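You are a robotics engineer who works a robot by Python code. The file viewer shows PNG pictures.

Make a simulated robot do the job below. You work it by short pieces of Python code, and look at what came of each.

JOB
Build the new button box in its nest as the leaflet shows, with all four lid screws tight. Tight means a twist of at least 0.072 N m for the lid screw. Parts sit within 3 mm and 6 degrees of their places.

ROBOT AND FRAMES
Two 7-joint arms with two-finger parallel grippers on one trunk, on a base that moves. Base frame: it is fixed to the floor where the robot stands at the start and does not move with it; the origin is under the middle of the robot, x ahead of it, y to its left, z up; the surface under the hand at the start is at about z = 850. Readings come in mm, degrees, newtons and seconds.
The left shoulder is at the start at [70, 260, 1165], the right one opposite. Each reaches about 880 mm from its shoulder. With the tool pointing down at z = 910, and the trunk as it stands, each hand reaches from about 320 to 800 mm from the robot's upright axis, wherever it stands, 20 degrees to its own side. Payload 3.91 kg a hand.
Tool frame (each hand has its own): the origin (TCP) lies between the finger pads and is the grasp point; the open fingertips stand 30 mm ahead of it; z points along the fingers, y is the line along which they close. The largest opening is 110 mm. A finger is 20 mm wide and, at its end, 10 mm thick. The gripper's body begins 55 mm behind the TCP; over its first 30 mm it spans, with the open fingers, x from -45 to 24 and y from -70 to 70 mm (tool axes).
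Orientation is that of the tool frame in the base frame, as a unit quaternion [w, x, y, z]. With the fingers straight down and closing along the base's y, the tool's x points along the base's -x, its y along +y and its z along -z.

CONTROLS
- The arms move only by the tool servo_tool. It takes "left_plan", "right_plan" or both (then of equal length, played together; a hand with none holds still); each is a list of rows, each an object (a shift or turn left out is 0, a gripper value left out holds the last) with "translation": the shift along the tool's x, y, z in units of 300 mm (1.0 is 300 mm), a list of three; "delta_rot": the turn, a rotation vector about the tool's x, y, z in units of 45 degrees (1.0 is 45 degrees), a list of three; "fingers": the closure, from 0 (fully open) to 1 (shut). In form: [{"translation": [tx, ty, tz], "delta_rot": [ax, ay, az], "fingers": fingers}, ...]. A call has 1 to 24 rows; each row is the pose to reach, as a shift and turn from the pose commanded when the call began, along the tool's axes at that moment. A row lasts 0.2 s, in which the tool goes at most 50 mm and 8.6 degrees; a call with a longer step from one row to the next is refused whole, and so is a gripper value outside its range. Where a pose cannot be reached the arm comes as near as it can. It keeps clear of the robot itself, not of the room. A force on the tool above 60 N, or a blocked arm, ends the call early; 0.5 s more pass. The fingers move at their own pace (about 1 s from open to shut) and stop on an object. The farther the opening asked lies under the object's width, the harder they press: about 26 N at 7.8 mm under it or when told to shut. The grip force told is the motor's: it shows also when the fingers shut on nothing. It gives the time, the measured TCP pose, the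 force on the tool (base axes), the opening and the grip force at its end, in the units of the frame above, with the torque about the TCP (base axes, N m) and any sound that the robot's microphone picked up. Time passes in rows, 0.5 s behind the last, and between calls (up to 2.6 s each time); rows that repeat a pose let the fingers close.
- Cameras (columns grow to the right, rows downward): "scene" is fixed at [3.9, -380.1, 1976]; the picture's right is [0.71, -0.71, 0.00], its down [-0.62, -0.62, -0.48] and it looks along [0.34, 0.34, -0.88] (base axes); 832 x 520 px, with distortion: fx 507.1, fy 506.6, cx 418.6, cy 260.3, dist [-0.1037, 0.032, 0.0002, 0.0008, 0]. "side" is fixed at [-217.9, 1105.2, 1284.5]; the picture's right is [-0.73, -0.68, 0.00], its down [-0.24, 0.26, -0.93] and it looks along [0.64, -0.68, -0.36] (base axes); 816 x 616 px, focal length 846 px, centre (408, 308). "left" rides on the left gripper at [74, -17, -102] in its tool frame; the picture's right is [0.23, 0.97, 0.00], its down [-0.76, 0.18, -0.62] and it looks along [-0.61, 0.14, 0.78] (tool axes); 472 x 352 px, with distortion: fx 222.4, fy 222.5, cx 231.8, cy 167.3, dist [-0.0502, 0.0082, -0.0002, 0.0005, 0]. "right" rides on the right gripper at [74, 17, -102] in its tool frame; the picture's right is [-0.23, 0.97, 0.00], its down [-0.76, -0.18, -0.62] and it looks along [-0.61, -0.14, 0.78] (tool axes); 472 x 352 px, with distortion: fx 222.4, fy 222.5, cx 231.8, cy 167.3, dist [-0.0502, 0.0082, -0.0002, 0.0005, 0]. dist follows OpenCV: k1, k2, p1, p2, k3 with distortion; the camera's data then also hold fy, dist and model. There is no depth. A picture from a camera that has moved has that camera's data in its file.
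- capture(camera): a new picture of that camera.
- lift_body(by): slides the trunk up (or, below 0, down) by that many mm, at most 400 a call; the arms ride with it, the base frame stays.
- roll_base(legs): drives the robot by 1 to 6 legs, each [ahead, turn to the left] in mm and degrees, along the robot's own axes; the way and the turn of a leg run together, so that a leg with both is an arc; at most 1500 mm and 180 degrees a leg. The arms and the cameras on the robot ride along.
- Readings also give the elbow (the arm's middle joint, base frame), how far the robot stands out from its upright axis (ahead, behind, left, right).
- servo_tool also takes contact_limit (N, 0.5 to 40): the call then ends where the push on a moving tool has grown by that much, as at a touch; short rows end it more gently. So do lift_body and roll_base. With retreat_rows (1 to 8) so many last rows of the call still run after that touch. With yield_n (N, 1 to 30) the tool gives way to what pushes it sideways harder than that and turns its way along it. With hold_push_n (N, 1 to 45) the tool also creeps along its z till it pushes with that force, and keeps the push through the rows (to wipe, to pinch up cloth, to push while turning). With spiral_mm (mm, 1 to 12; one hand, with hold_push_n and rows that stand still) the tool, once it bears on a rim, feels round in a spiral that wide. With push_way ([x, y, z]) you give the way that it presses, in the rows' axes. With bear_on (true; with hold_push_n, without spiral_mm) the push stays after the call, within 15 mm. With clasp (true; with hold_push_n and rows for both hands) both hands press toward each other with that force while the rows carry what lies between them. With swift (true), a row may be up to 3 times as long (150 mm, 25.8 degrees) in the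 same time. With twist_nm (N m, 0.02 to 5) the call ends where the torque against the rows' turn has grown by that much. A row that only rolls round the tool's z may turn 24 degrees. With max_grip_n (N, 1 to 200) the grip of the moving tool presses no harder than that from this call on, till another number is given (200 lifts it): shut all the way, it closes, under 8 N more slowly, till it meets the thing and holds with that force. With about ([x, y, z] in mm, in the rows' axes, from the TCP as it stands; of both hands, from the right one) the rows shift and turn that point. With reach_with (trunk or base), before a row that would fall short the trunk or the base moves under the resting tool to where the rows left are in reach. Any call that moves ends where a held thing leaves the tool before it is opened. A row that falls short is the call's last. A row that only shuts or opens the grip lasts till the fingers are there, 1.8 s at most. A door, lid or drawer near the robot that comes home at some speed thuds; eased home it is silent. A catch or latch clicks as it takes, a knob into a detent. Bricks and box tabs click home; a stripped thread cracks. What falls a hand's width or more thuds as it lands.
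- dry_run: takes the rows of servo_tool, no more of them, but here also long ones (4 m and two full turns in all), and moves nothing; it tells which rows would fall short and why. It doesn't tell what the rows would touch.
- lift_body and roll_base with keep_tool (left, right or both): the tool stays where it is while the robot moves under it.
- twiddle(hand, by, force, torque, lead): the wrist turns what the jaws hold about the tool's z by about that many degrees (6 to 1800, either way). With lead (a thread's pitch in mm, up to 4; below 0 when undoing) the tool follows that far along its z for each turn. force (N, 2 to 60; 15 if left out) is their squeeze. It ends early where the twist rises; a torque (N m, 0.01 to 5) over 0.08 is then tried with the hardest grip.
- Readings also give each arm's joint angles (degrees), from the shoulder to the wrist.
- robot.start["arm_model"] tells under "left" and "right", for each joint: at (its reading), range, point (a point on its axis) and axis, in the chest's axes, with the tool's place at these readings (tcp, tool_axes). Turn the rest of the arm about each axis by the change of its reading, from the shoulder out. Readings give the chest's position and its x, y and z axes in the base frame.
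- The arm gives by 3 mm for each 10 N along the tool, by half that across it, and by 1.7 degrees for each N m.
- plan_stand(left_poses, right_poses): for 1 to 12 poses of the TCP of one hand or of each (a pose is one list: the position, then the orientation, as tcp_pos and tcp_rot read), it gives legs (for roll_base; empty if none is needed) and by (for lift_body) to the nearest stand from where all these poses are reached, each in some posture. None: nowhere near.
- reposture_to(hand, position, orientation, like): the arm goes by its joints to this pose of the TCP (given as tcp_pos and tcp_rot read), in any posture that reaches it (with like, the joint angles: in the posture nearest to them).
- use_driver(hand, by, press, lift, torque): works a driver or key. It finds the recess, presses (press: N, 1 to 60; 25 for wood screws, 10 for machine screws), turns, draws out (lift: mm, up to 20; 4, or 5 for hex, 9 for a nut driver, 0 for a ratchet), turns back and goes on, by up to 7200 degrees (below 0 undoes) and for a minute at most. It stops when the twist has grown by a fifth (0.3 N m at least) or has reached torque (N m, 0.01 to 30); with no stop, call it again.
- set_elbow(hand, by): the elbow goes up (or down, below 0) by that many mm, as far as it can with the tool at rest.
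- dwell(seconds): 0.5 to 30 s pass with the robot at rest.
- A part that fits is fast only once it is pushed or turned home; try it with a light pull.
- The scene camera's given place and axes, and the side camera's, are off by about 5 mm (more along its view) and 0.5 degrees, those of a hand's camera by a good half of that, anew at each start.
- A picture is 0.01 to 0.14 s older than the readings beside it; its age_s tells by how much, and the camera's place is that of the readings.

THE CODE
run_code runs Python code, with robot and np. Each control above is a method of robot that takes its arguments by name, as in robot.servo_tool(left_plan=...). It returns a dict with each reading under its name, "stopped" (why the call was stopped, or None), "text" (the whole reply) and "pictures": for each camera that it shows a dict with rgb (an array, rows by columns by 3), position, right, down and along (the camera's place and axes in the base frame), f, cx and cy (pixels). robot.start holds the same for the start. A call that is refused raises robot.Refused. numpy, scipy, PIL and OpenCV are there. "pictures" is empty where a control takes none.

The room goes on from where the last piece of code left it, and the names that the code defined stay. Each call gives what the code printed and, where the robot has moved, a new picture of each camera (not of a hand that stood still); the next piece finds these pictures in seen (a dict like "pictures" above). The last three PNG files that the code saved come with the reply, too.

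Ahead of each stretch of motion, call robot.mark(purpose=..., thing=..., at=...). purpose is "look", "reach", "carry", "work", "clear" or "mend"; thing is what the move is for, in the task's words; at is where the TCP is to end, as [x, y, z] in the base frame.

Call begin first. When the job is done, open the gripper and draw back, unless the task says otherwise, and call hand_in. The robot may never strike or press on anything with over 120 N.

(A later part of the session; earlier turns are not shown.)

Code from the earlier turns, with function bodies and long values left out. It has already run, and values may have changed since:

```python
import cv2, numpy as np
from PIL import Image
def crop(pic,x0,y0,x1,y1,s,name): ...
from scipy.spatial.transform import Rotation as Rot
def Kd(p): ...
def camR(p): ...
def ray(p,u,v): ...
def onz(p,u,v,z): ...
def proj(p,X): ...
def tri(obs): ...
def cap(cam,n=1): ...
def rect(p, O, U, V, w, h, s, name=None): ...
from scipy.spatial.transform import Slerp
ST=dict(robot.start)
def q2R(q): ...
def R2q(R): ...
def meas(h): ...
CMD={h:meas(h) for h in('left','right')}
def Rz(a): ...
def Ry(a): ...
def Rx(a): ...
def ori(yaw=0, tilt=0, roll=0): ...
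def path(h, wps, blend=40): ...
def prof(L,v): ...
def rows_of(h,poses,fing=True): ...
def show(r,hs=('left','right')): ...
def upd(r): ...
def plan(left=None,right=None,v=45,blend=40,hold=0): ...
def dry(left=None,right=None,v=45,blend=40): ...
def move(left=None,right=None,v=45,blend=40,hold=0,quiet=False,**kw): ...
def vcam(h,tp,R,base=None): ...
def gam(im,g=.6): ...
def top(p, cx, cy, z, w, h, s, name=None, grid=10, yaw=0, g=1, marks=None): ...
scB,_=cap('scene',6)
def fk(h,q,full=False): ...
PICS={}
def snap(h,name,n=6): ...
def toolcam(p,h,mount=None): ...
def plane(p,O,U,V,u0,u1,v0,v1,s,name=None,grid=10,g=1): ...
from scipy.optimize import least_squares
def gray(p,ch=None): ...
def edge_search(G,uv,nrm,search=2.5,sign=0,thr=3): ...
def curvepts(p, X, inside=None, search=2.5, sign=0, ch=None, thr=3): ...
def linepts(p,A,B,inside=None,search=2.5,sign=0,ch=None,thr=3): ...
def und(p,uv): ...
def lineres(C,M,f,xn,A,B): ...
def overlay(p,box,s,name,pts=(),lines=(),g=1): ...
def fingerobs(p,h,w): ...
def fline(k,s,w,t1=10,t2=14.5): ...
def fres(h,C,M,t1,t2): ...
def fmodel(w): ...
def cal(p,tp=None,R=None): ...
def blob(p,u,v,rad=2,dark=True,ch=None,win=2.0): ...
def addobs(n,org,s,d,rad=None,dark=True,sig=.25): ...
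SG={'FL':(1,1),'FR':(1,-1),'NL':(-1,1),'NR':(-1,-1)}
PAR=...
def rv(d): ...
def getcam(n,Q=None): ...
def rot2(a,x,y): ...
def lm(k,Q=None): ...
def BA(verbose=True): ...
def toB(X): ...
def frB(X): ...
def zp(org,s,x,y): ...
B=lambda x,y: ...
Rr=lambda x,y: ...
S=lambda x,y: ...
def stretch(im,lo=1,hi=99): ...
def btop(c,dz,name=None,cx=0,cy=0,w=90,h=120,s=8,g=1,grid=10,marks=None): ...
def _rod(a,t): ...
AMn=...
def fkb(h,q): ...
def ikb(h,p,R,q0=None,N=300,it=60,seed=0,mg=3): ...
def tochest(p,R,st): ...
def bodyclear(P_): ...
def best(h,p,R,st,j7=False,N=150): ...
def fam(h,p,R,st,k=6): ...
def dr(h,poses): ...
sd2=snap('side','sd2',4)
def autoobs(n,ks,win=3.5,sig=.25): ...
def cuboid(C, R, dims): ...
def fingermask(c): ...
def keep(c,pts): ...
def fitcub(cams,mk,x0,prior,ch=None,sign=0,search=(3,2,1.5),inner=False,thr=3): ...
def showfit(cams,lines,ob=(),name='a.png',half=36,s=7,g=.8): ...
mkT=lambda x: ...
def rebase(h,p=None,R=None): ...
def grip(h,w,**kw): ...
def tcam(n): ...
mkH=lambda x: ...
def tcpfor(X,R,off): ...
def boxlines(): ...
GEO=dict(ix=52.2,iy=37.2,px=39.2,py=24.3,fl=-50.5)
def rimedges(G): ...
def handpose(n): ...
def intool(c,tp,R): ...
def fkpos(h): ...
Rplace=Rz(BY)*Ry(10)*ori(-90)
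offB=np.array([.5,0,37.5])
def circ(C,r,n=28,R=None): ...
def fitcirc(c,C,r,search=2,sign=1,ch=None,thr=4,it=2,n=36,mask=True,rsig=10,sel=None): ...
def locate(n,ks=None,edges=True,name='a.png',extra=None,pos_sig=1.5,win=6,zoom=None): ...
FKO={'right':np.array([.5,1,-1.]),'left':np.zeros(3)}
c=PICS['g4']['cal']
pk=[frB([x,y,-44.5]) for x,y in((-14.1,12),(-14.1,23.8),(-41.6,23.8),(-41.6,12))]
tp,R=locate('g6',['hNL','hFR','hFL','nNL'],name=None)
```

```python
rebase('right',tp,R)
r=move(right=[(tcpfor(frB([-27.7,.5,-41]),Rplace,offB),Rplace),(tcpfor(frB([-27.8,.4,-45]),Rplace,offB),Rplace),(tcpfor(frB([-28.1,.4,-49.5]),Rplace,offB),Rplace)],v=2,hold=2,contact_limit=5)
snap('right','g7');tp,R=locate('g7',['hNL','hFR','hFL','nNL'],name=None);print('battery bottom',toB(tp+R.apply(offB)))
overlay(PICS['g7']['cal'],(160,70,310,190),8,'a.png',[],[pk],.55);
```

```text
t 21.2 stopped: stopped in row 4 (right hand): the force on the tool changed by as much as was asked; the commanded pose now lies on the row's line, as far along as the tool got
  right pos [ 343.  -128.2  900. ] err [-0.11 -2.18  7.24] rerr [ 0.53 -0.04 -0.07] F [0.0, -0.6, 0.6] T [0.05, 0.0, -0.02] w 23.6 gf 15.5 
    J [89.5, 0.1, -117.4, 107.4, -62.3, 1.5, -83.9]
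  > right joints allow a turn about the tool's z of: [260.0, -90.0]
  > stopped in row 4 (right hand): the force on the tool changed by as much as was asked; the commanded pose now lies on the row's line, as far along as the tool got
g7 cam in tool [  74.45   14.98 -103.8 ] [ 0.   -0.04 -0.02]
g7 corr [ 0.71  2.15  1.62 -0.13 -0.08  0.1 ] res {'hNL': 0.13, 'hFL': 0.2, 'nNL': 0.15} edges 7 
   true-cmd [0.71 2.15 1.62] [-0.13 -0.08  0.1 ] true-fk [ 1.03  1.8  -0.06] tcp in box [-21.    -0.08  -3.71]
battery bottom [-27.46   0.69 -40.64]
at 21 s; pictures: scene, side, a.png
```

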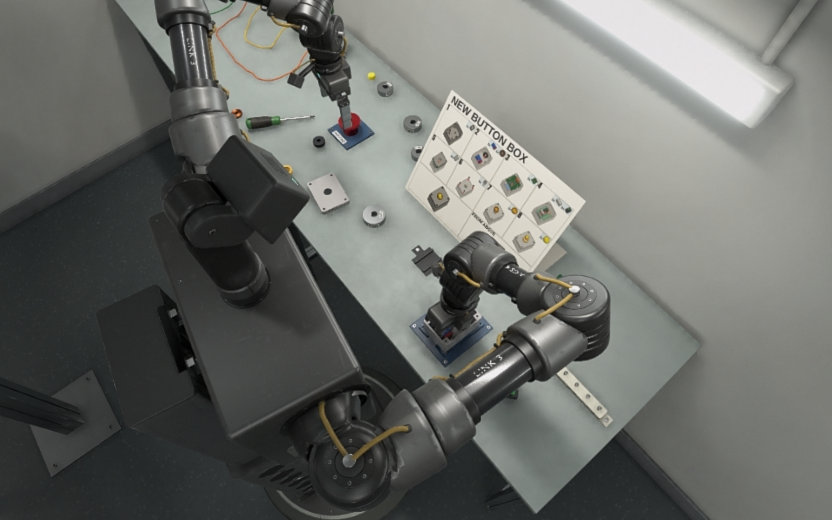

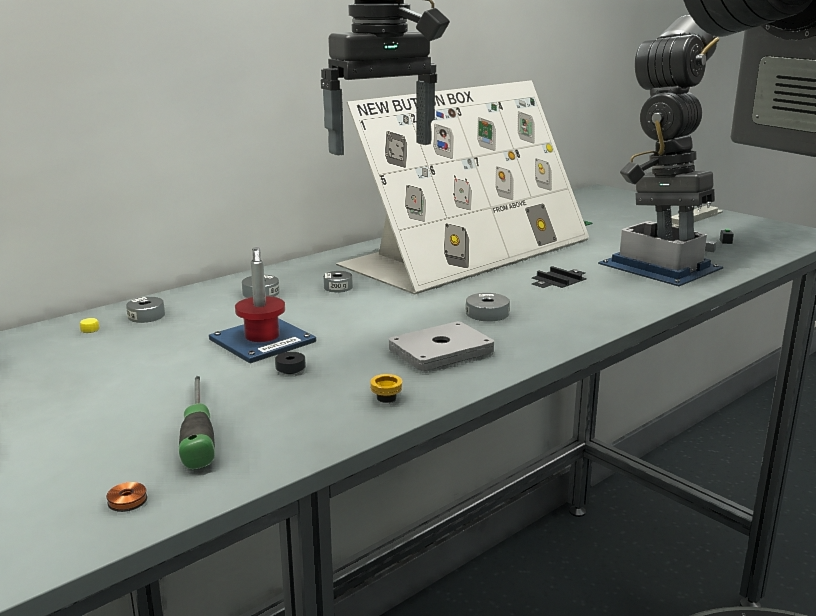

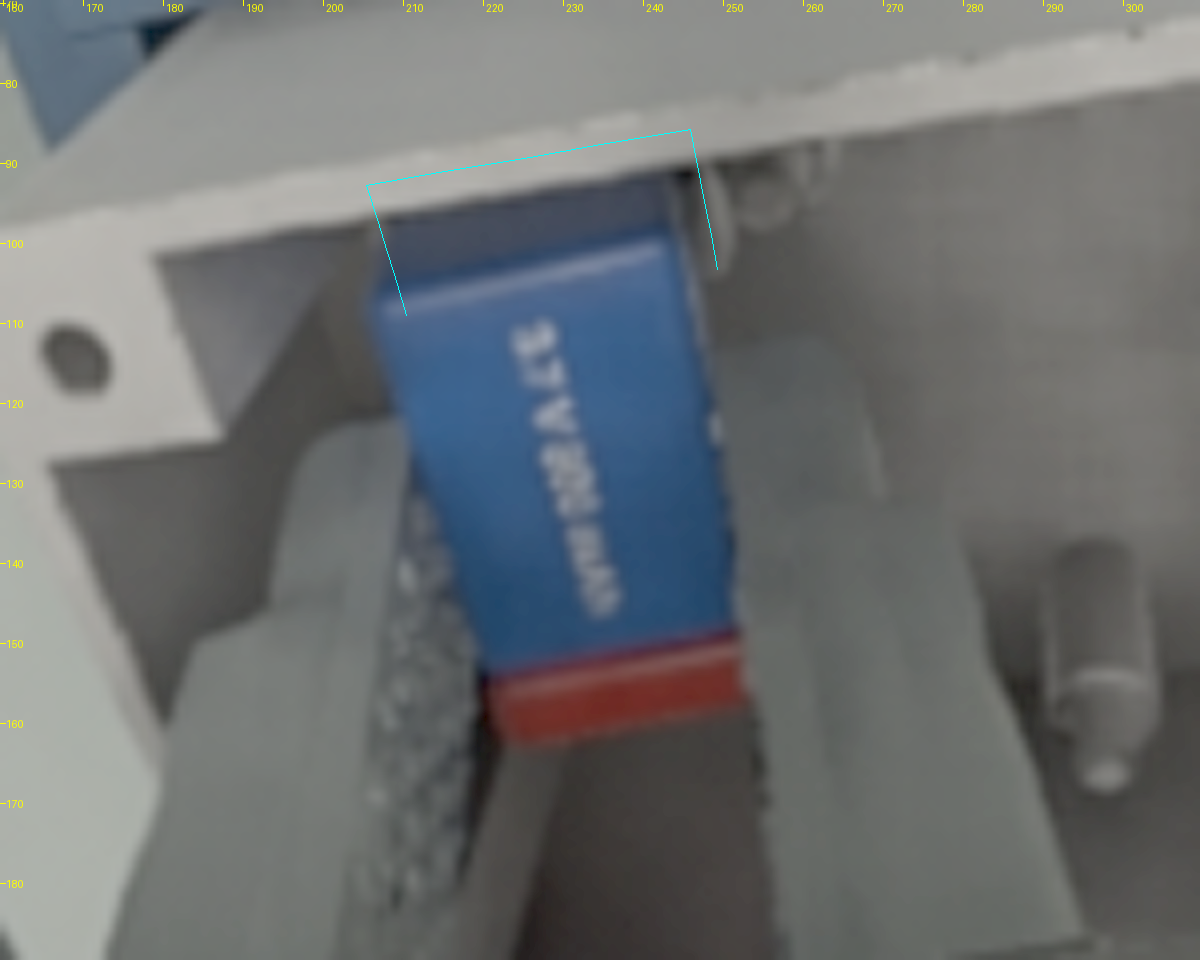

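```python
rebase('right',tcpfor(frB([-27.7,.5,-40.7]),Rplace,offB),Rplace)
r=move(right=[(tcpfor(frB([-27.9,-.4,-40.4]),Rplace,offB),Rplace),(tcpfor(frB([-27.9,-.3,-43]),Rplace,offB),Rplace),(tcpfor(frB([-27.8,-.2,-45]),Rplace,offB),Rplace),(tcpfor(frB([-28.1,-.2,-49.3]),Rplace,offB),Rplace)],v=1.3,hold=2,contact_limit=6,blend=.3)
snap('right','g8');tp,R=locate('g8',['hNL','hFR','hFL','nNL'],name=None);print('battery bottom',toB(tp+R.apply(offB)))
overlay(PICS['g8']['cal'],(160,70,310,190),8,'a.png',[],[pk],.55);
```

```text
t 23.6 stopped: stopped in row 9 (right hand): the force on the tool changed by as much as was asked; the commanded pose now lies on the row's line, as far along as the tool got
  right pos [ 341.1 -128.2  897.4] err [-1.95 -1.59  4.44] rerr [ 0.44 -0.1  -0.15] F [-0.1, -0.5, -0.5] T [0.01, -0.03, -0.03] w 23.6 gf 14.8 
    J [88.8, 0.1, -117.8, 107.0, -62.1, 0.9, -84.3]
  > right joints allow a turn about the tool's z of: [260.0, -90.0]
  > stopped in row 9 (right hand): the force on the tool changed by as much as was asked; the commanded pose now lies on the row's line, as far along as the tool got
g8 cam in tool [  74.04   18.39 -101.62] [ 0.13 -0.    0.01]
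g8 corr [ 1.66  1.6  -1.08 -0.14 -0.05  0.37] res {'hNL': 0.14, 'hFL': 0.31, 'nNL': 0.78} edges 7 
   true-cmd [ 1.66  1.6  -1.08] [-0.14 -0.05  0.37] true-fk [1.09 1.92 0.38] tcp in box [-21.88  -0.72  -9.01]
battery bottom [-28.32  -0.05 -45.95]
at 24 s; pictures: scene, right, side, a.png
```

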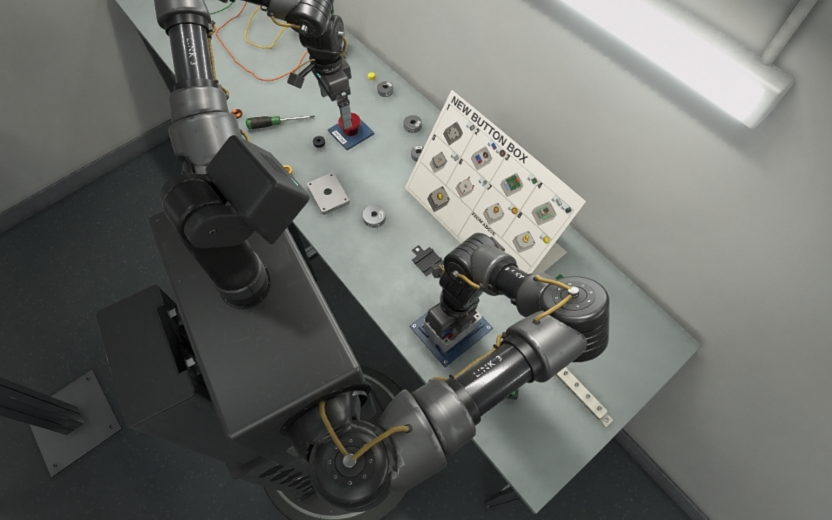

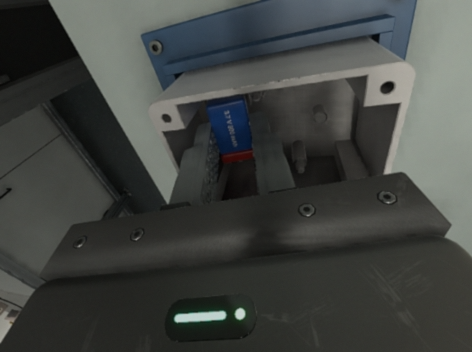

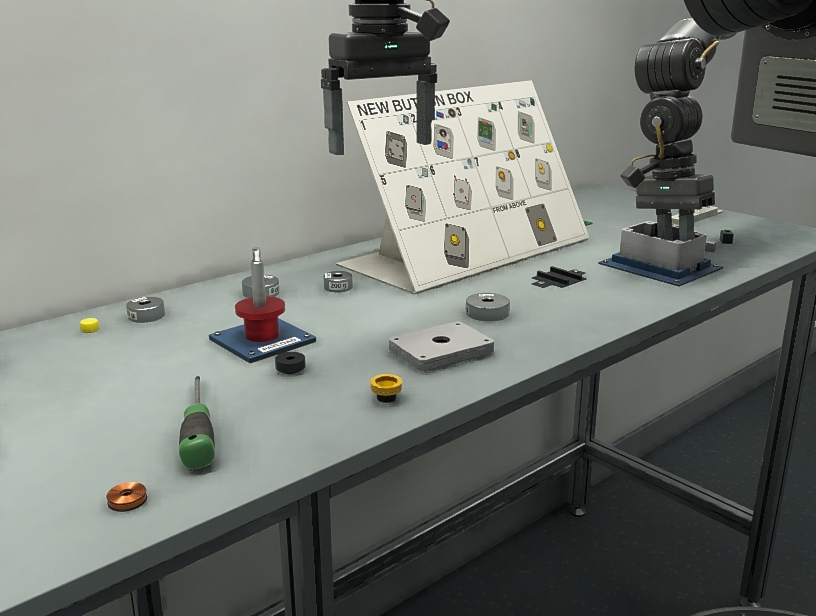

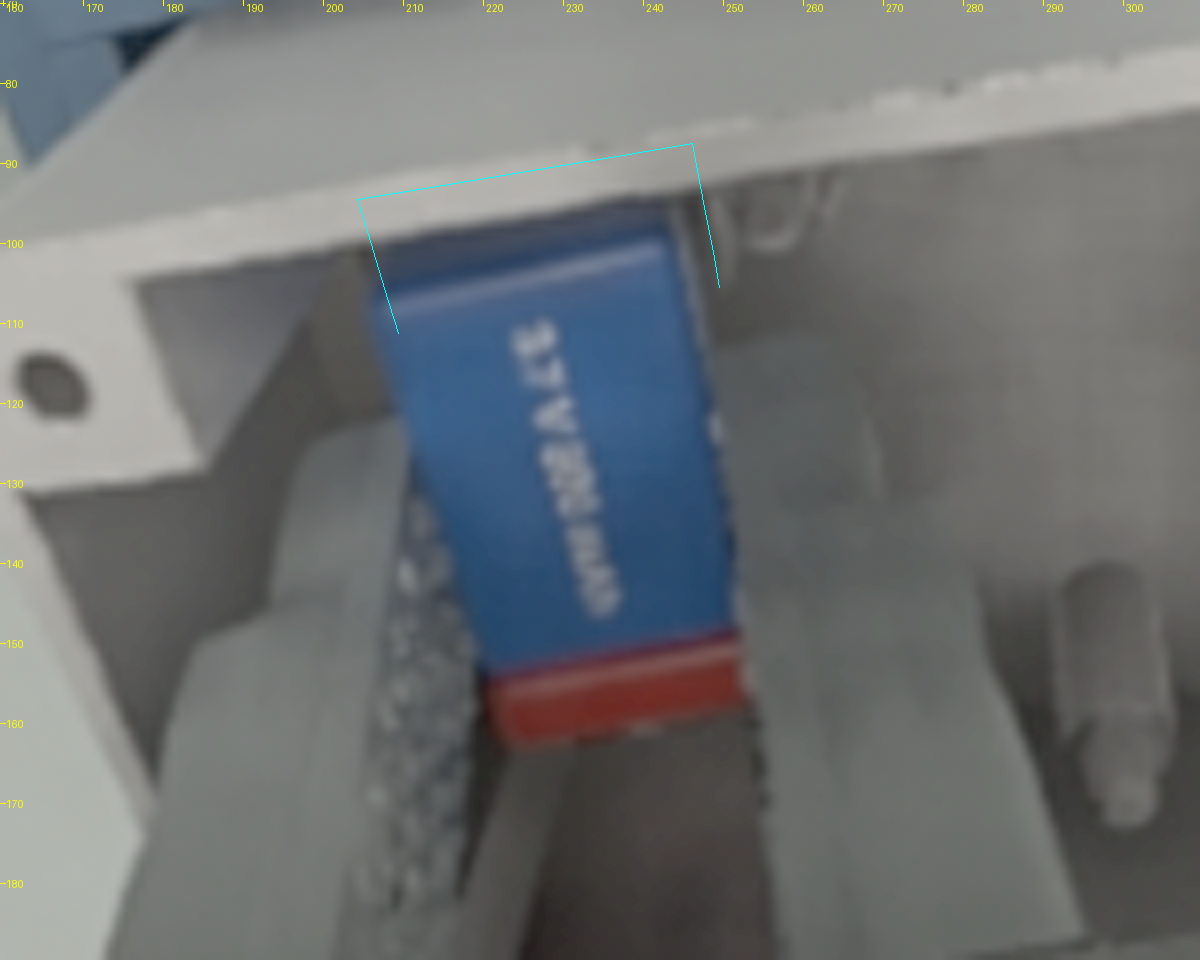

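```python
rebase('right',tp,R)
robot.mark(purpose='clear',thing='battery',at=(tp-R.apply([0,0,70])).tolist())
r=grip('right',28)
snap('right','g9');overlay(PICS['g9'],(160,70,310,190),6,'a.png',[],[],.55);
```

```text
t 24.2 stopped: None
  right pos [ 341.4 -128.1  897.3] err [-1.36 -1.5   0.98] rerr [ 0.14  0.05 -0.37] F [0.3, -0.3, 0.5] T [0.01, -0.01, -0.02] w 28.3 gf 0.1 
    J [88.8, 0.0, -117.9, 106.9, -62.1, 1.0, -84.3]
  > left_mean force: [0.06, -0.22, -0.04]
  > right_mean force: [0.02, 0.48, -0.1]
  > right joints allow a turn about the tool's z of: [260.0, -90.0]
g9 cam in tool [  74.14   18.36 -101.72] [ 0.13 -0.02  0.03]
at 24 s; pictures: scene, right, side, a.png
```

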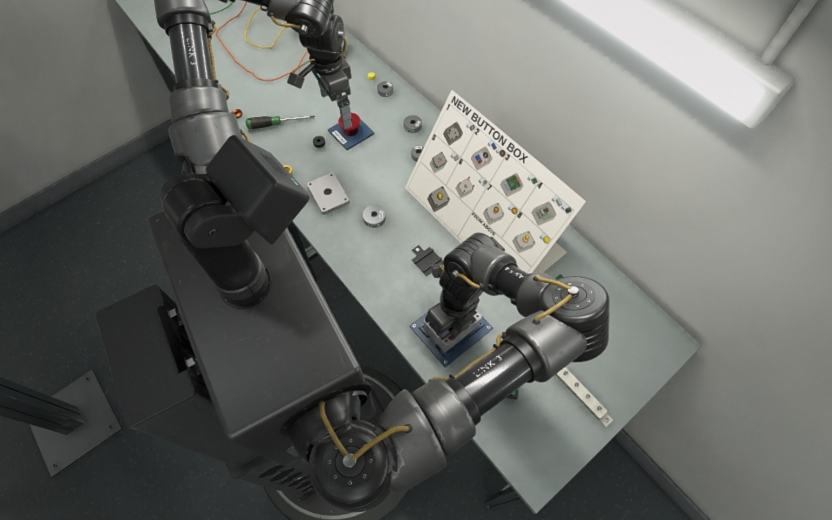

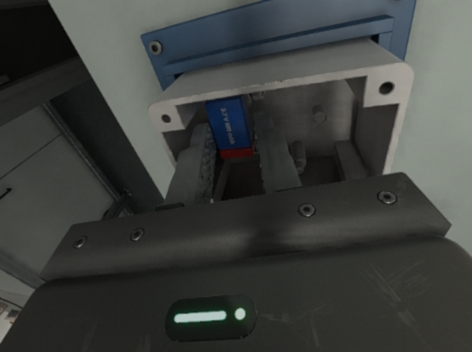

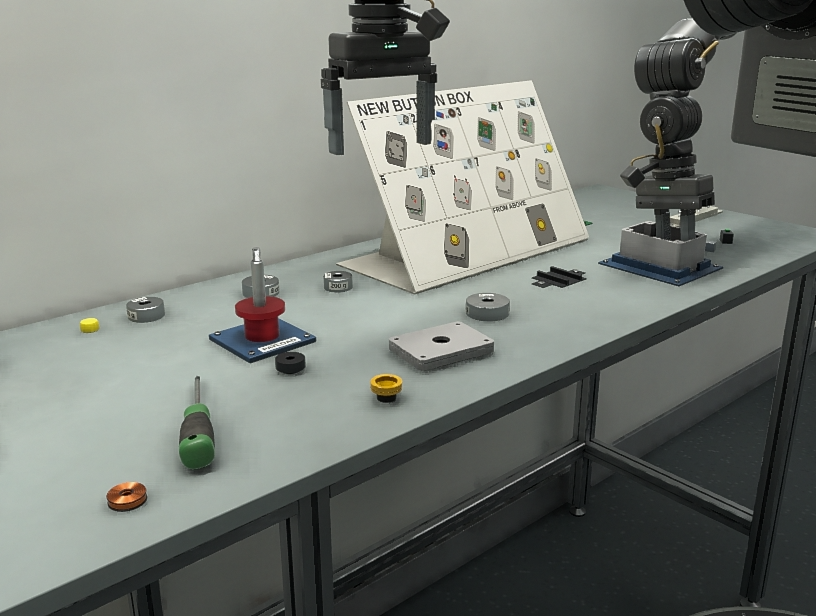

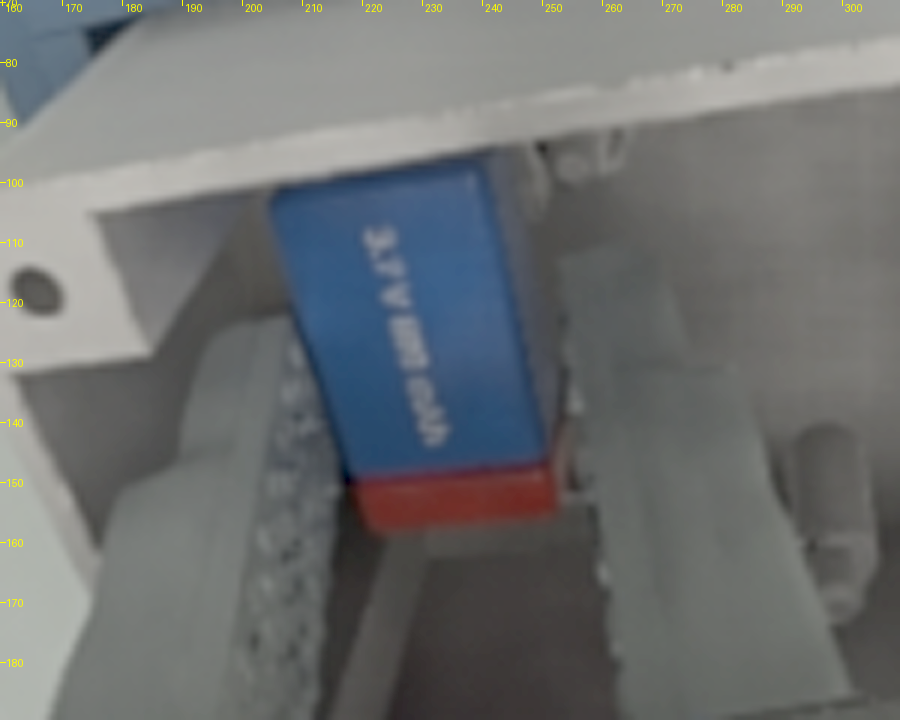

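```python
sc3=snap('scene','sc3',10);cs=getcam('sc3');cd=getcam('sd2')
Image.fromarray(np.hstack([overlay(sc3,(495,185,605,320),7,None),overlay(sd2,(510,65,610,254),5,None)])).save('a.png')
top(cs,620,-250,850.5,140,120,8,'b.png');
print(tri([(cs,585,201),(cd,531.5,80)]),onz(cd,589,238,849))
Image.fromarray(np.hstack([top(getcam(n),404,803,857,60,60,7) for n in('sc1','sd1','L0')])).save('c.png')
```

```text
(array([ 679.11, -195.88, 1112.76]), [0.54, 0.54]) [ 530.71 -185.62  849.  ]
at 24 s; pictures: a.png, b.png, c.png
```

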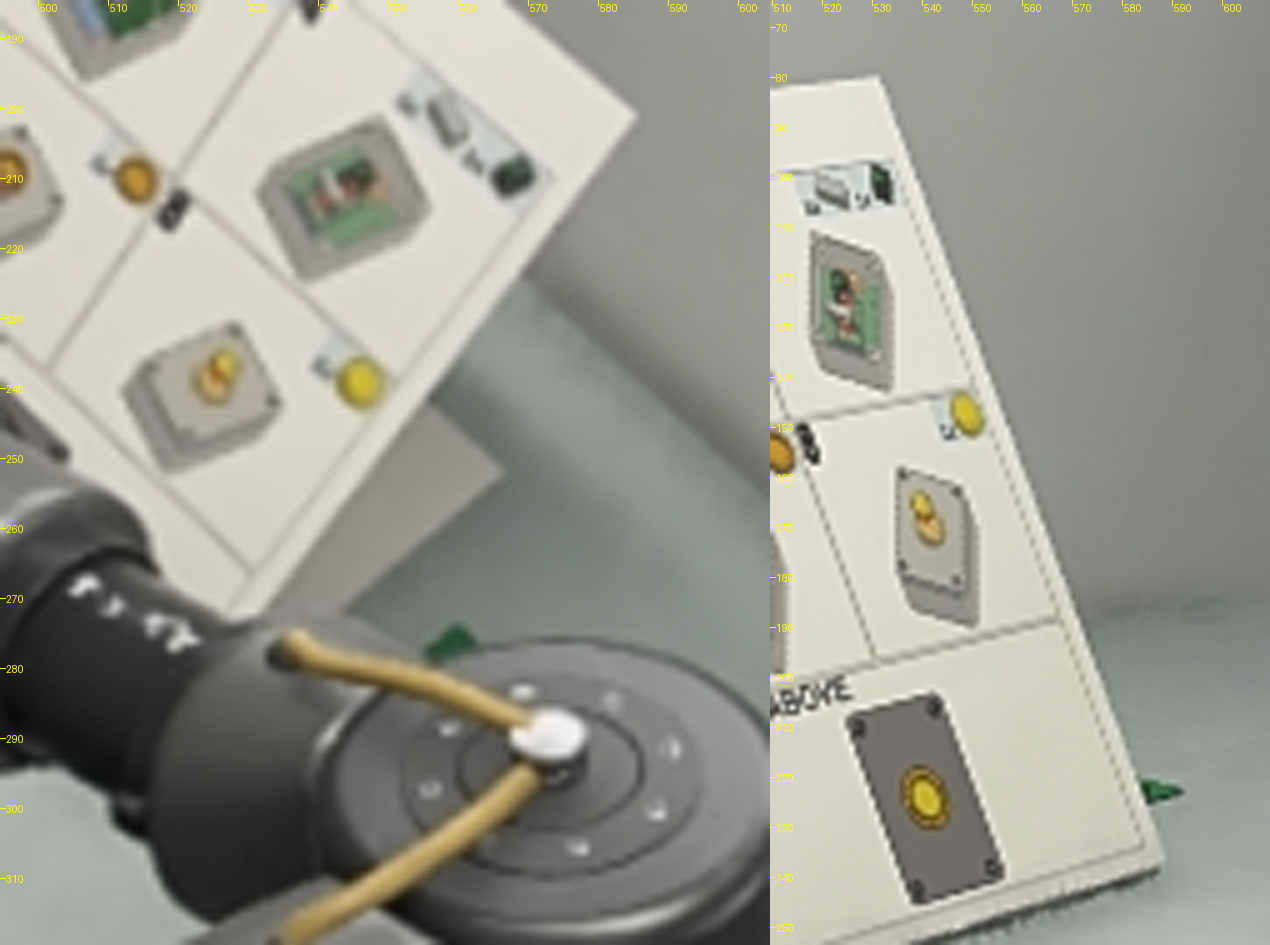

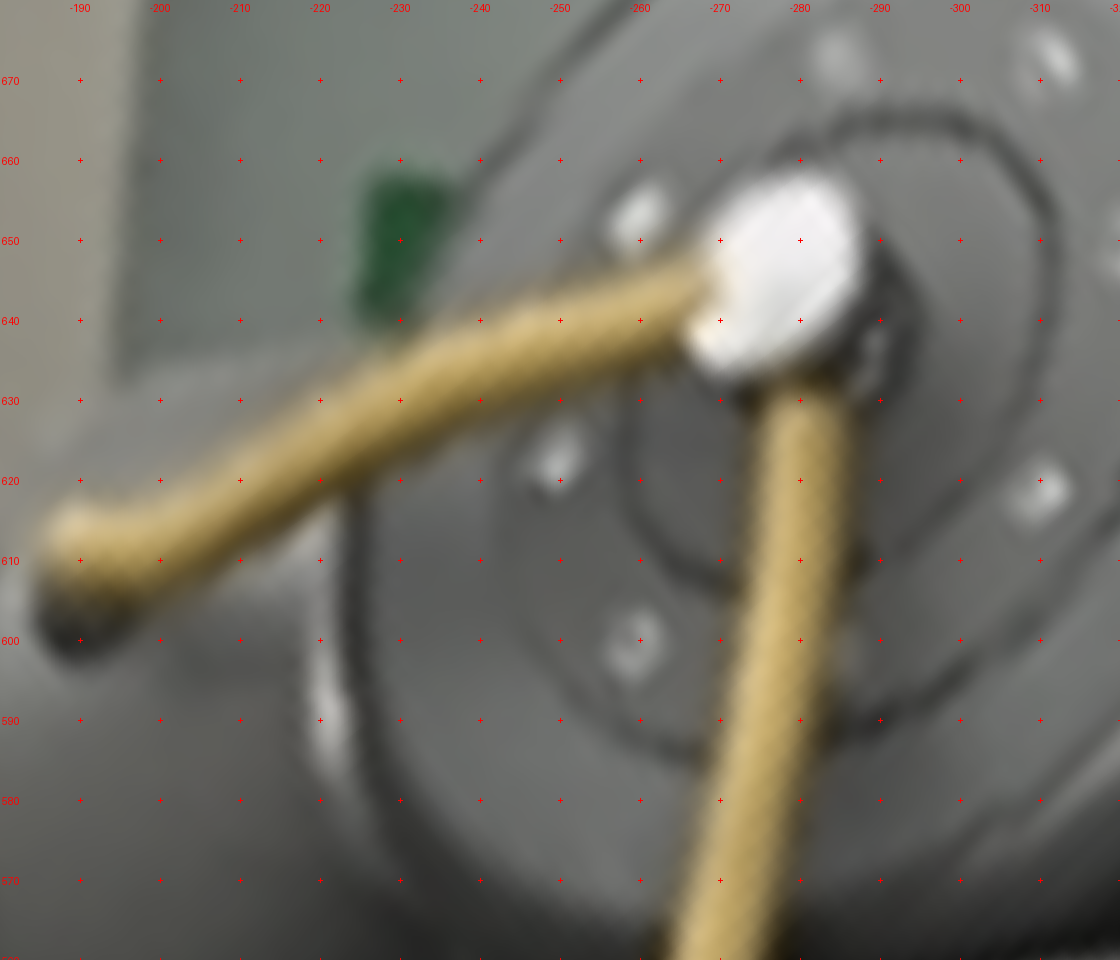

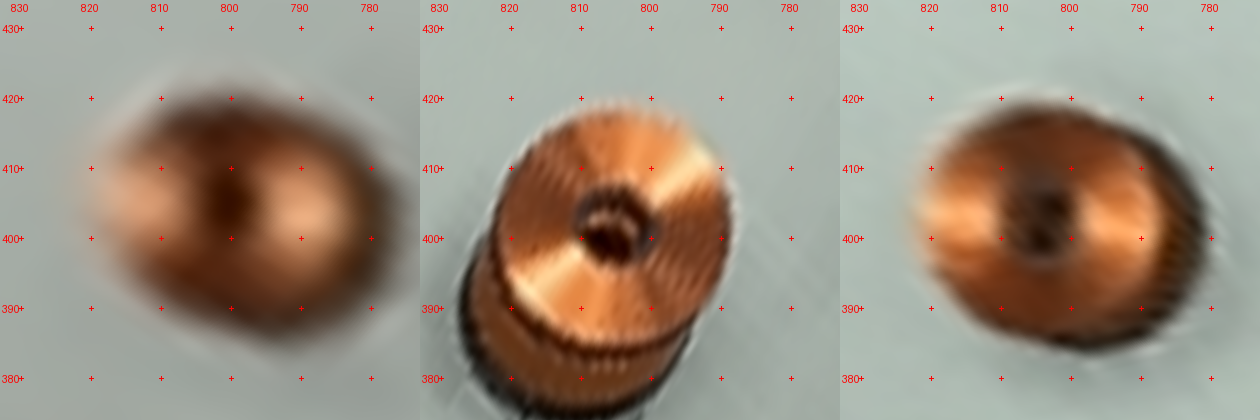

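```python
PICS['scB']=scB;cs=getcam('scB')
Image.fromarray(np.hstack([top(cs,622,-255,z,90,100,7) for z in(850.5,862)])).save('a.png')
def wp_turn(p0,p1,y0,y1,n=3,o=None): return [(np.array(p0,float)+(np.array(p1,float)-p0)*k/n,ori(y0+(y1-y0)*k/n),o) for k in range(1,n+1)]
p0=CMD['right'][0];up=p0+[6,0,85]
dr('right',[(up,ori(-100))]+wp_turn(up,[600,-320,985],-100,-276)+[([648,-262,930],ori(-276)),([648,-256,882],ori(-276)),([630,-275,980],ori(-276)),([480,-240,990],ori(-276)),(frB([28,0,60]),ori(-276)),(frB([28,0,3]),ori(-276))]);
dr('left',[([402,804,930],ori(-60)),([402,804,881],ori(-60)),([402,790,1000],ori(-60)),([470,400,1020],ori(-115)),(frB([28,0,80]),ori(-186)),(frB([28,0,-15]),ori(-186))]);
```

```text
right hand would fall short: row 4, 5, 6, 7, 8, 9, 10 (row 4: joint 3, 7 at its end (1 is at the shoulder); short by 44.0 mm and 122.0 degrees; another posture of the arm reaches the last pose; with reach_with the robot looks for a place from which the rows are in reach)
left hand would fall short: row 2, 5, 6 (row 2: joint 1 at its end (1 is at the shoulder); short by 31.0 mm and 0.0 degrees; the last pose is in reach with the trunk moved by -400.0 mm; with reach_with the robot looks for a place from which the rows are in reach)
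at 24 s; pictures: scene, side, a.png
```

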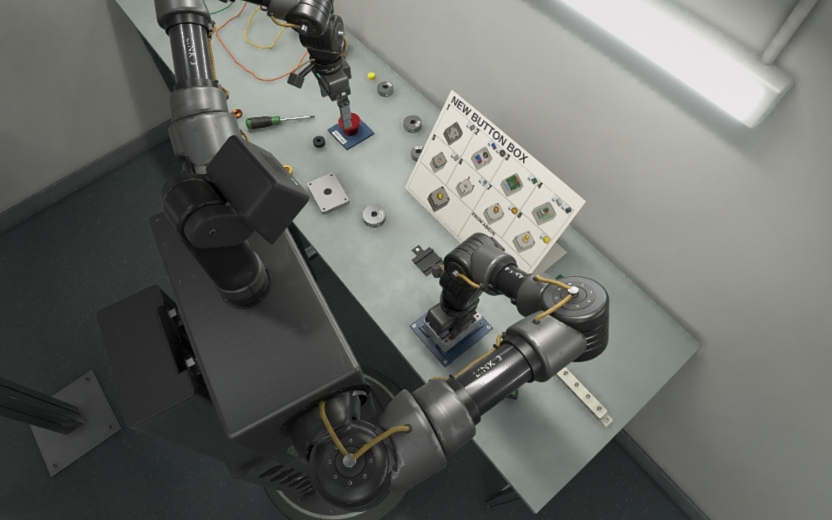

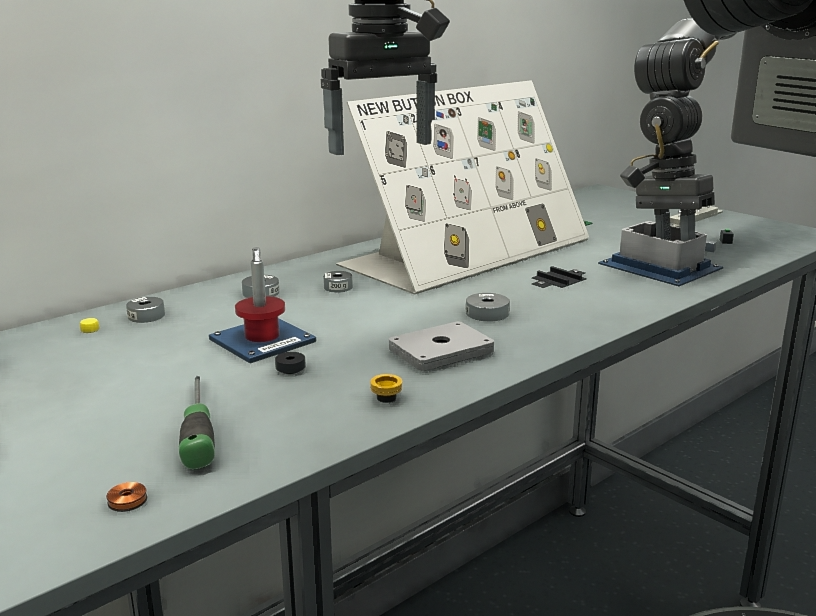

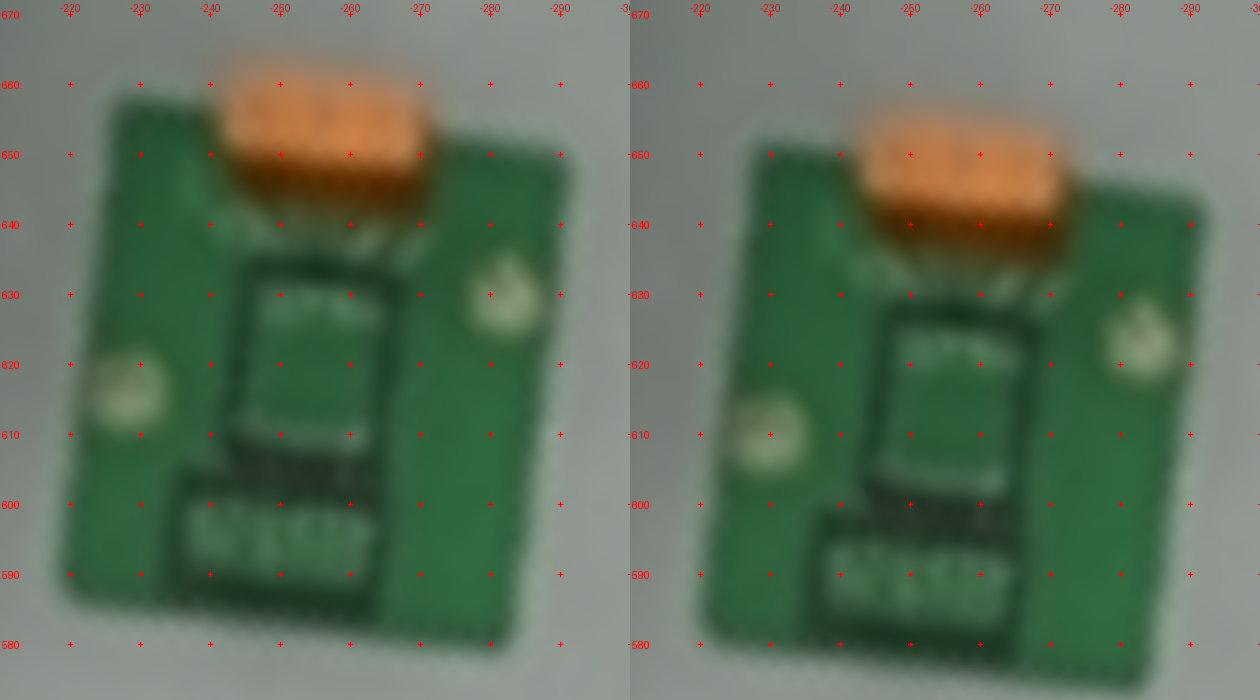

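```python
def rows_of(h,poses,fing=True):
    p0,R0_=CMD[h]; out=[];last=np.zeros(3)
    for p,R,o in poses:
        v=(R0_.inv()*R).as_rotvec();a=np.linalg.norm(v)
        if a>1e-6: v=min([v/a*(a+2*np.pi*k) for k in(-1,0,1)],key=lambda w:np.linalg.norm(w-last))
        last=v
        r={'translation':(R0_.inv().apply(np.array(p,float)-p0)/300).tolist(),'delta_rot':(np.degrees(v)/45).tolist()}
        if fing and o is not None: r['fingers']=float(np.clip(1-o/110,0,1))
        out.append(r)
    return out
def stand(): return (ST['chest position'][0],ST['chest position'][1],ST['robot x, y, heading'][2],ST['chest position'][2])
def simpath(h,q,poses,st=None):
    st=st or stand();q=np.array(q,float);a,R=fk(h,q);pa=a;Ra=R
    for P_ in poses:
        pb,Rb_=tochest(P_[0],P_[1],st);n=int(max(np.linalg.norm(pb-pa)/15,np.degrees((Ra.inv()*Rb_).magnitude())/4,1));sl=Slerp([0,1],Rot.concatenate([Ra,Rb_]))
        for k in range(1,n+1):
            qq,PP=ikb(h,pa+(pb-pa)*k/n,sl(k/n),q,it=12)
            if not len(qq): print('  fail toward',P_[0],k,n,q.round());return None
            q=qq[0]
        print('  ',np.array(P_[0]).round(),q.round(),'clear',bodyclear(PP).round());pa,Ra=pb,Rb_
    return q
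RP=[(up,ori(-100))]+wp_turn(up,[600,-320,985],-100,-276)+[([648,-262,930],ori(-276)),([648,-258,882],ori(-276)),([630,-275,980],ori(-276)),([480,-240,990],ori(-276)),(frB([28,0,60]),ori(-276)),(frB([28,0,3]),ori(-276))]
dr('right',RP);simpath('right',ST['right_joint angles'],RP)
print('board');fam('right',[648,-258,882],ori(-276),stand())
print('coil pre');fam('left',[402,804,970],ori(-60),stand())
q,_=ikb('left',*tochest([402,804,970],ori(-60),stand()),[70,78,-115,50,-50,30,60]);print(q)
simpath('left',q[0],[([402,804,881],ori(-60)),([402,790,1000],ori(-60)),([470,400,1020],ori(-115)),(frB([28,0,80]),ori(-186)),(frB([28,0,-15]),ori(-186))]);
```

```text
right hand would fall short: row 5, 6, 7 (row 5: joint 3 at its end (1 is at the shoulder); short by 20.0 mm and 0.0 degrees; another posture of the arm reaches the last pose; with reach_with the robot looks for a place from which the rows are in reach)
   [ 349. -127.  981.] [ 100.    0. -111.  120.  -67.   -2.  -68.] clear [32.]
   [ 433. -191.  983.] [  98.    9. -111.  105.  -69.    3.  -32.] clear [47.]
   [ 516. -256.  984.] [  95.   11. -108.   82.  -74.    7.    3.] clear [51.]
   [ 600. -320.  985.] [  91.    3. -108.   42.  -78.   14.   31.] clear [38.]
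  fail toward [648, -262, 930] 5 6 [  87.  -14. -142.   20.  -63.   45.   37.]
board
   sw -173 [ 59. -15.  -8.  26.   7. -86. -89.] elbow z 1124 clear 5
   sw -145 [  62.  -17.   -6.   19.   22.  -82. -103.] elbow z 1145 clear 3
   sw -108 [  65.  -18.   -3.   13.   26.  -78. -107.] elbow z 1162 clear 3
   sw  -86 [  66.  -18.   -2.   11.   26.  -76. -107.] elbow z 1169 clear 4
   sw  -57 [  67.  -18.   -0.    8.   25.  -74. -107.] elbow z 1178 clear 5
   sw   47 [ 69. -12. -12.   6. -25. -74. -60.] elbow z 1182 clear 14
   sw   70 [ 67. -12. -12.   9. -26. -75. -59.] elbow z 1174 clear 14
   sw   94 [ 66. -12. -11.  12. -26. -77. -59.] elbow z 1167 clear 14
   sw  126 [ 64. -12. -10.  16. -25. -79. -60.] elbow z 1155 clear 14
   sw  149 [ 62. -12.  -9.  20. -21. -82. -64.] elbow z 1142 clear 12
   sw  171 [ 59. -13.  -8.  26.  -9. -86. -75.] elbow z 1126 clear 9
   sw  175 [ 59. -13.  -8.  26.  -5. -86. -79.] elbow z 1124 clear 8
coil pre
   sw -179 [  13.   54.   70.   53.   10. -108. -133.] elbow z 1096 clear 121
   sw  -74 [  67.   75. -125.    7.  -70.   55.  -11.] elbow z 1225 clear 132
   sw  -44 [  74.   78. -124.   13.  -70.   47.  -10.] elbow z 1243 clear 134
   sw  -22 [  80.   81. -127.   19.  -69.   43.   -8.] elbow z 1255 clear 135
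   sw    0 [ 94.  77. 132.  28.  65.  40. 112.] elbow z 1273 clear 137
   sw   50 [ 13.  78.  58.   5. -70. -70. -60.] elbow z 1242 clear 137
   sw   76 [  9.  75.  69.  11. -70. -78. -59.] elbow z 1223 clear 136
   sw  120 [  9.  70.  81.  20. -69. -90. -63.] elbow z 1189 clear 134
   sw  155 [  13.   64.   87.   31.  -62. -101.  -72.] elbow z 1153 clear 130
   sw  177 [  15.   56.   84.   48.  -36. -107.  -97.] elbow z 1109 clear 124
   sw  179 [  13.   53.   73.   53.    1. -108. -125.] elbow z 1095 clear 121
[[  80.46   80.75 -126.94   18.94  -69.37   42.51   -7.99]]
   [402 804 881] [  53.   80. -119.   29.  -39.   48.   19.] clear [135.]
   [ 402  790 1000] [ 111.   86. -133.   26.  -81.   20.  -14.] clear [138.]
  fail toward [470, 400, 1020] 1 26 [ 111.   86. -133.   26.  -81.   20.  -14.]
at 24 s; pictures: scene, side
```

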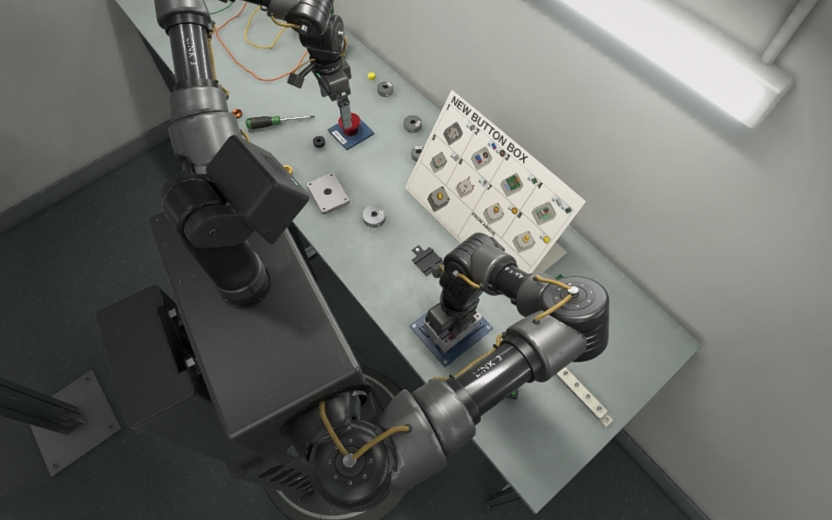

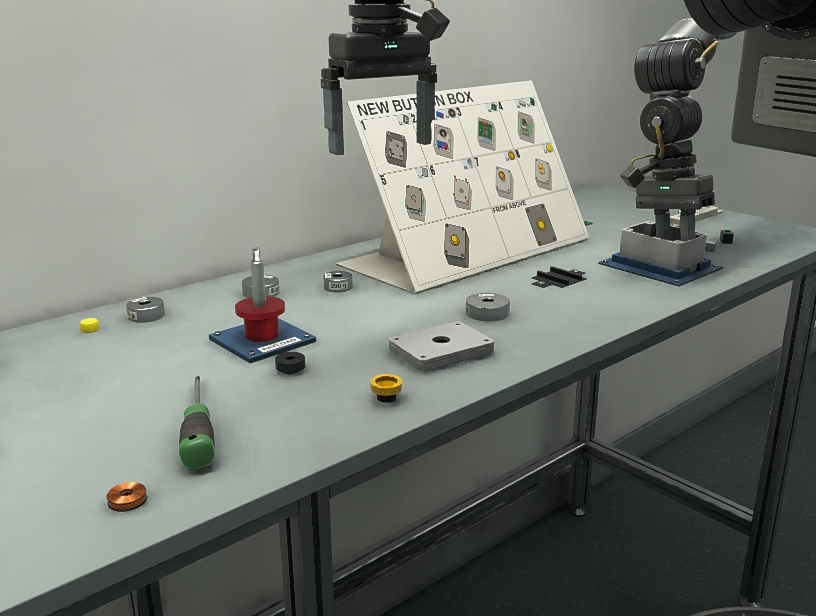

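```python
def bestf(h,p,R,st,N=200):
    q0=np.random.default_rng(0).uniform([40,-15,-140,20,-75,-30,-150],[140,85,-85,135,10,50,150],(N,7))
    q,P_=ikb(h,*tochest(p,R,st),q0,it=40);m=(q[:,2]<-60)&(q[:,1]<95);q,P_=q[m],P_[m]
    if not len(q): return -1,None
    rg=AMn[h]['rg'];mg=np.minimum(q-rg[:,0],rg[:,1]-q)[:,:6].min(1);mg=np.minimum(mg,bodyclear(P_));i=np.argmax(mg);return mg[i],q[i]
KP3=[('right','board',[648,-258,882],ori(84)),('right','boardUp',[635,-270,940],ori(84)),('right','boxR',frB([-46,31,40]),ori(174)),('right','sw',[345,-330,885],ori(174)),('right','wh',[347,-258,885],ori(174)),('right','drv',frB([-46,31,185]),ori(174)),
('left','coil',[402,804,881],ori(-60)),('left','coilUp',[402,804,930],ori(-60)),('left','boxL',frB([28,0,-15]),ori(174)),('left','boxL2',frB([0,0,50]),ori(174)),('left','lid',[407,368,885],ori(-106)),('left','lidUp',[407,368,970],ori(-106)),('left','cap',[785,620,880],ori(32,30))]
print([k[1] for k in KP3])
for a,hd in((0,-15),(35,-15),(50,-15),(35,-12),(50,-18),(0,-6)):
    st=(a*np.cos(np.radians(hd)),a*np.sin(np.radians(hd)),hd,1287);print(a,hd,[int(bestf(h,p,R,st)[0]) for h,n,p,R in KP3])
pp=lambda p,R:list(map(float,p))+R2q(R)
print(robot.plan_stand(right_poses=[pp(p,R) for h,n,p,R in KP3 if h=='right'])['text'])
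print(robot.plan_stand(left_poses=[pp(p,R) for h,n,p,R in KP3 if h=='left'])['text'])
```

```text
['board', 'boardUp', 'boxR', 'sw', 'wh', 'drv', 'coil', 'coilUp', 'boxL', 'boxL2', 'lid', 'lidUp', 'cap']
0 -15 [-1, -1, 16, 23, 23, 17, 26, 23, 16, 15, 18, 9, -1]
35 -15 [10, 19, 14, 20, 20, 12, 33, 26, 15, 13, 13, 3, 16]
50 -15 [15, 21, 12, 17, 17, 10, 36, 27, 14, 13, 12, -1, 26]
35 -12 [18, 21, 15, 18, 17, 9, 30, 23, 12, 11, 14, 5, 3]
50 -18 [6, 15, 10, 20, 20, 12, 39, 41, 17, 15, 11, -1, 30]
0 -6 [20, 21, 16, 19, 18, 9, 16, 16, 5, 6, 23, 14, -1]
legs: [[0.0, -45.0], [106.1, 0.0], [0.0, 60.0]]
by: 0.0
legs: [[0.0, -45.0], [-106.1, 0.0], [0.0, 30.0]]
by: -200.0
at 24 s; pictures: scene, side
```

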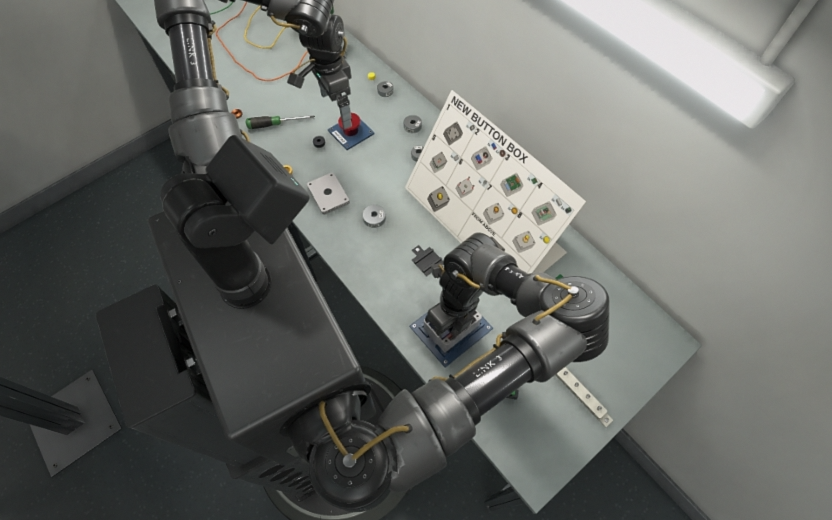

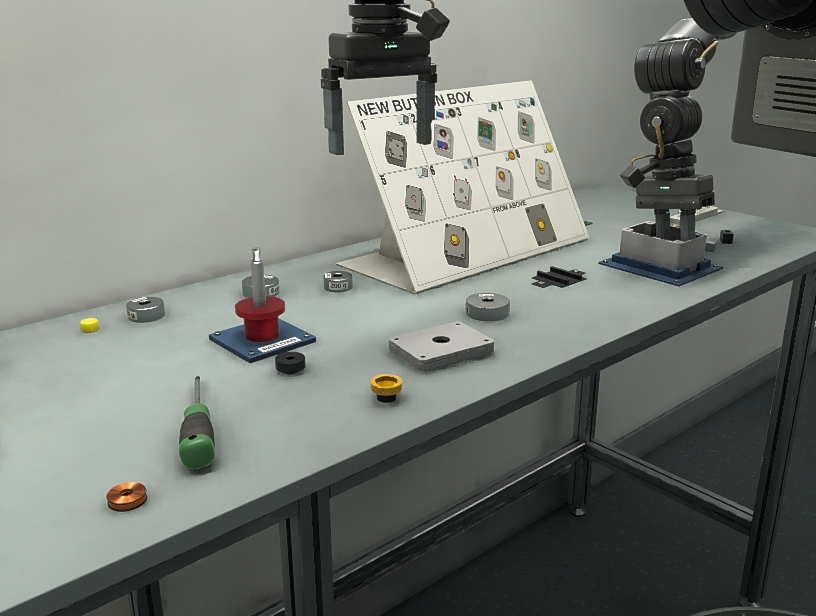

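```python
p0=CMD['right'][0]
robot.mark(purpose='clear',thing='battery',at=[560,-315,985])
W=[(p0+[0,0,9],Rplace),(p0+[8,0,55],Rplace),(p0+[25,-10,85],ori(-105))]+wp_turn(p0+[25,-10,85],[560,-315,985],-105,-276)
r=move(right=W[:2],v=20,quiet=True)
r=move(right=W[2:],v=49.5)
robot.mark(purpose='reach',thing='coil',at=[402,804,881])
r=upd(robot.roll_base(legs=[[42,1]]));print(r['text'])
for h in CMD: rebase(h)
LP=[([402,804,881],ori(-60)),([405,795,925],ori(-60)),([450,560,990],ori(-90)),([495,250,1000],ori(-135)),(frB([28,0,70]),ori(-186)),(frB([28,0,-15]),ori(-186))]
fam('left',[402,804,965],ori(-60),stand())
q,_=ikb('left',*tochest([402,804,965],ori(-60),stand()),[75,80,-120,40,-55,30,0]);print(q)
simpath('left',q[0],LP);
```

```text
t 30.6 stopped: None
  right pos [ 559.8 -317.3  983.1] err [-0.2 -2.3 -1.9] rerr [ 0.26  0.39 -0.49] F [-0.4, 0.1, -0.1] T [-0.02, 0.02, -0.01] w 28.3 gf 0.0 
    J [95.9, 11.1, -114.3, 66.4, -70.8, 14.8, 47.8]
  > right joints allow a turn about the tool's z of: [130.0, -240.0]
t: 32.2
left_tcp_pos: [526.6, 379.7, 1125.8]
left_tcp_rot: [0.0, 0.124, 0.992, -0.001]
left_contact_force: [0.2, 0.2, -1.0]
left_torque: [-0.01, -0.03, -0.01]
left_gripper_width: 110.0
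left_finger_force: 0.0
left_joint angles: [-16.9, 124.5, 5.1, 122.1, -59.7, 20.1, 134.4]
left_elbow: [340.9, 502.9, 1483.2]
right_tcp_pos: [605.9, -319.2, 983.0]
right_tcp_rot: [0.0, -0.672, 0.741, 0.003]
right_contact_force: [0.7, 0.1, 0.4]
right_torque: [-0.03, -0.01, -0.02]
right_gripper_width: 28.3
right_finger_force: 0.1
right_joint angles: [95.9, 11.1, -114.4, 66.4, -70.9, 14.8, 47.7]
right_elbow: [398.2, -415.8, 1314.2]
trunk travel left (down, up): [-799.0, 141.0]
robot x, y, heading: [42.7, -11.8, -14.3]
stands out: [682.0, 284.0, 654.0, 387.0]
chest position: [40.7, -10.7, 1289.3]
chest axes: [[0.9691, -0.2468, 0.0006], [0.2468, 0.9691, -0.0001], [-0.0006, 0.0002, 1.0]]
   sw -179 [  10.   52.   79.   56.   -2. -109. -127.] elbow z 1085 clear 120
   sw -140 [ 27.  63.  53.  26.  71. -97. 169.] elbow z 1166 clear 129
   sw -107 [ 36.  66.  55.  18.  74. -86. 163.] elbow z 1196 clear 131
   sw  -66 [  61.   78. -110.    7.  -74.   47.  -19.] elbow z 1228 clear 134
   sw  -19 [  66.   84. -103.   17.  -74.   34.  -17.] elbow z 1253 clear 136
   sw    3 [-24. 104. -59.  55.  -9.  47.  45.] elbow z 1341 clear 137
   sw   47 [  0.  78.  65.   6. -74. -65. -58.] elbow z 1241 clear 137
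   sw   70 [ -2.  76.  76.  11. -75. -73. -58.] elbow z 1224 clear 137
   sw  117 [  1.  70.  88.  20. -74. -89. -61.] elbow z 1188 clear 134
   sw  143 [  5.  66.  93.  27. -70. -98. -67.] elbow z 1163 clear 132
   sw  167 [  10.   60.   94.   38.  -60. -106.  -78.] elbow z 1131 clear 128
   sw  179 [  11.   53.   86.   53.  -25. -109. -109.] elbow z 1092 clear 121
[[  81.69   87.25 -119.17   26.56  -70.7    32.76  -10.57]]
   [402 804 881] [  59.   85. -126.   38.  -33.   44.   23.] clear [137.]
   [405 795 925] [  76.   89. -122.   38.  -57.   34.    4.] clear [138.]
   [450 560 990] [ 83. 101. -92. 105. -81.  -1.  17.] clear [138.]
   [ 495  250 1000] [-55. 133.  29. 133. -50.  -4.  41.] clear [106.]
  fail toward [ 392.45 -131.03  975.33] 6 26 [-63. 144.  38. 136. -50.  -7.  47.]
at 32 s; pictures: scene, right, left, side
```

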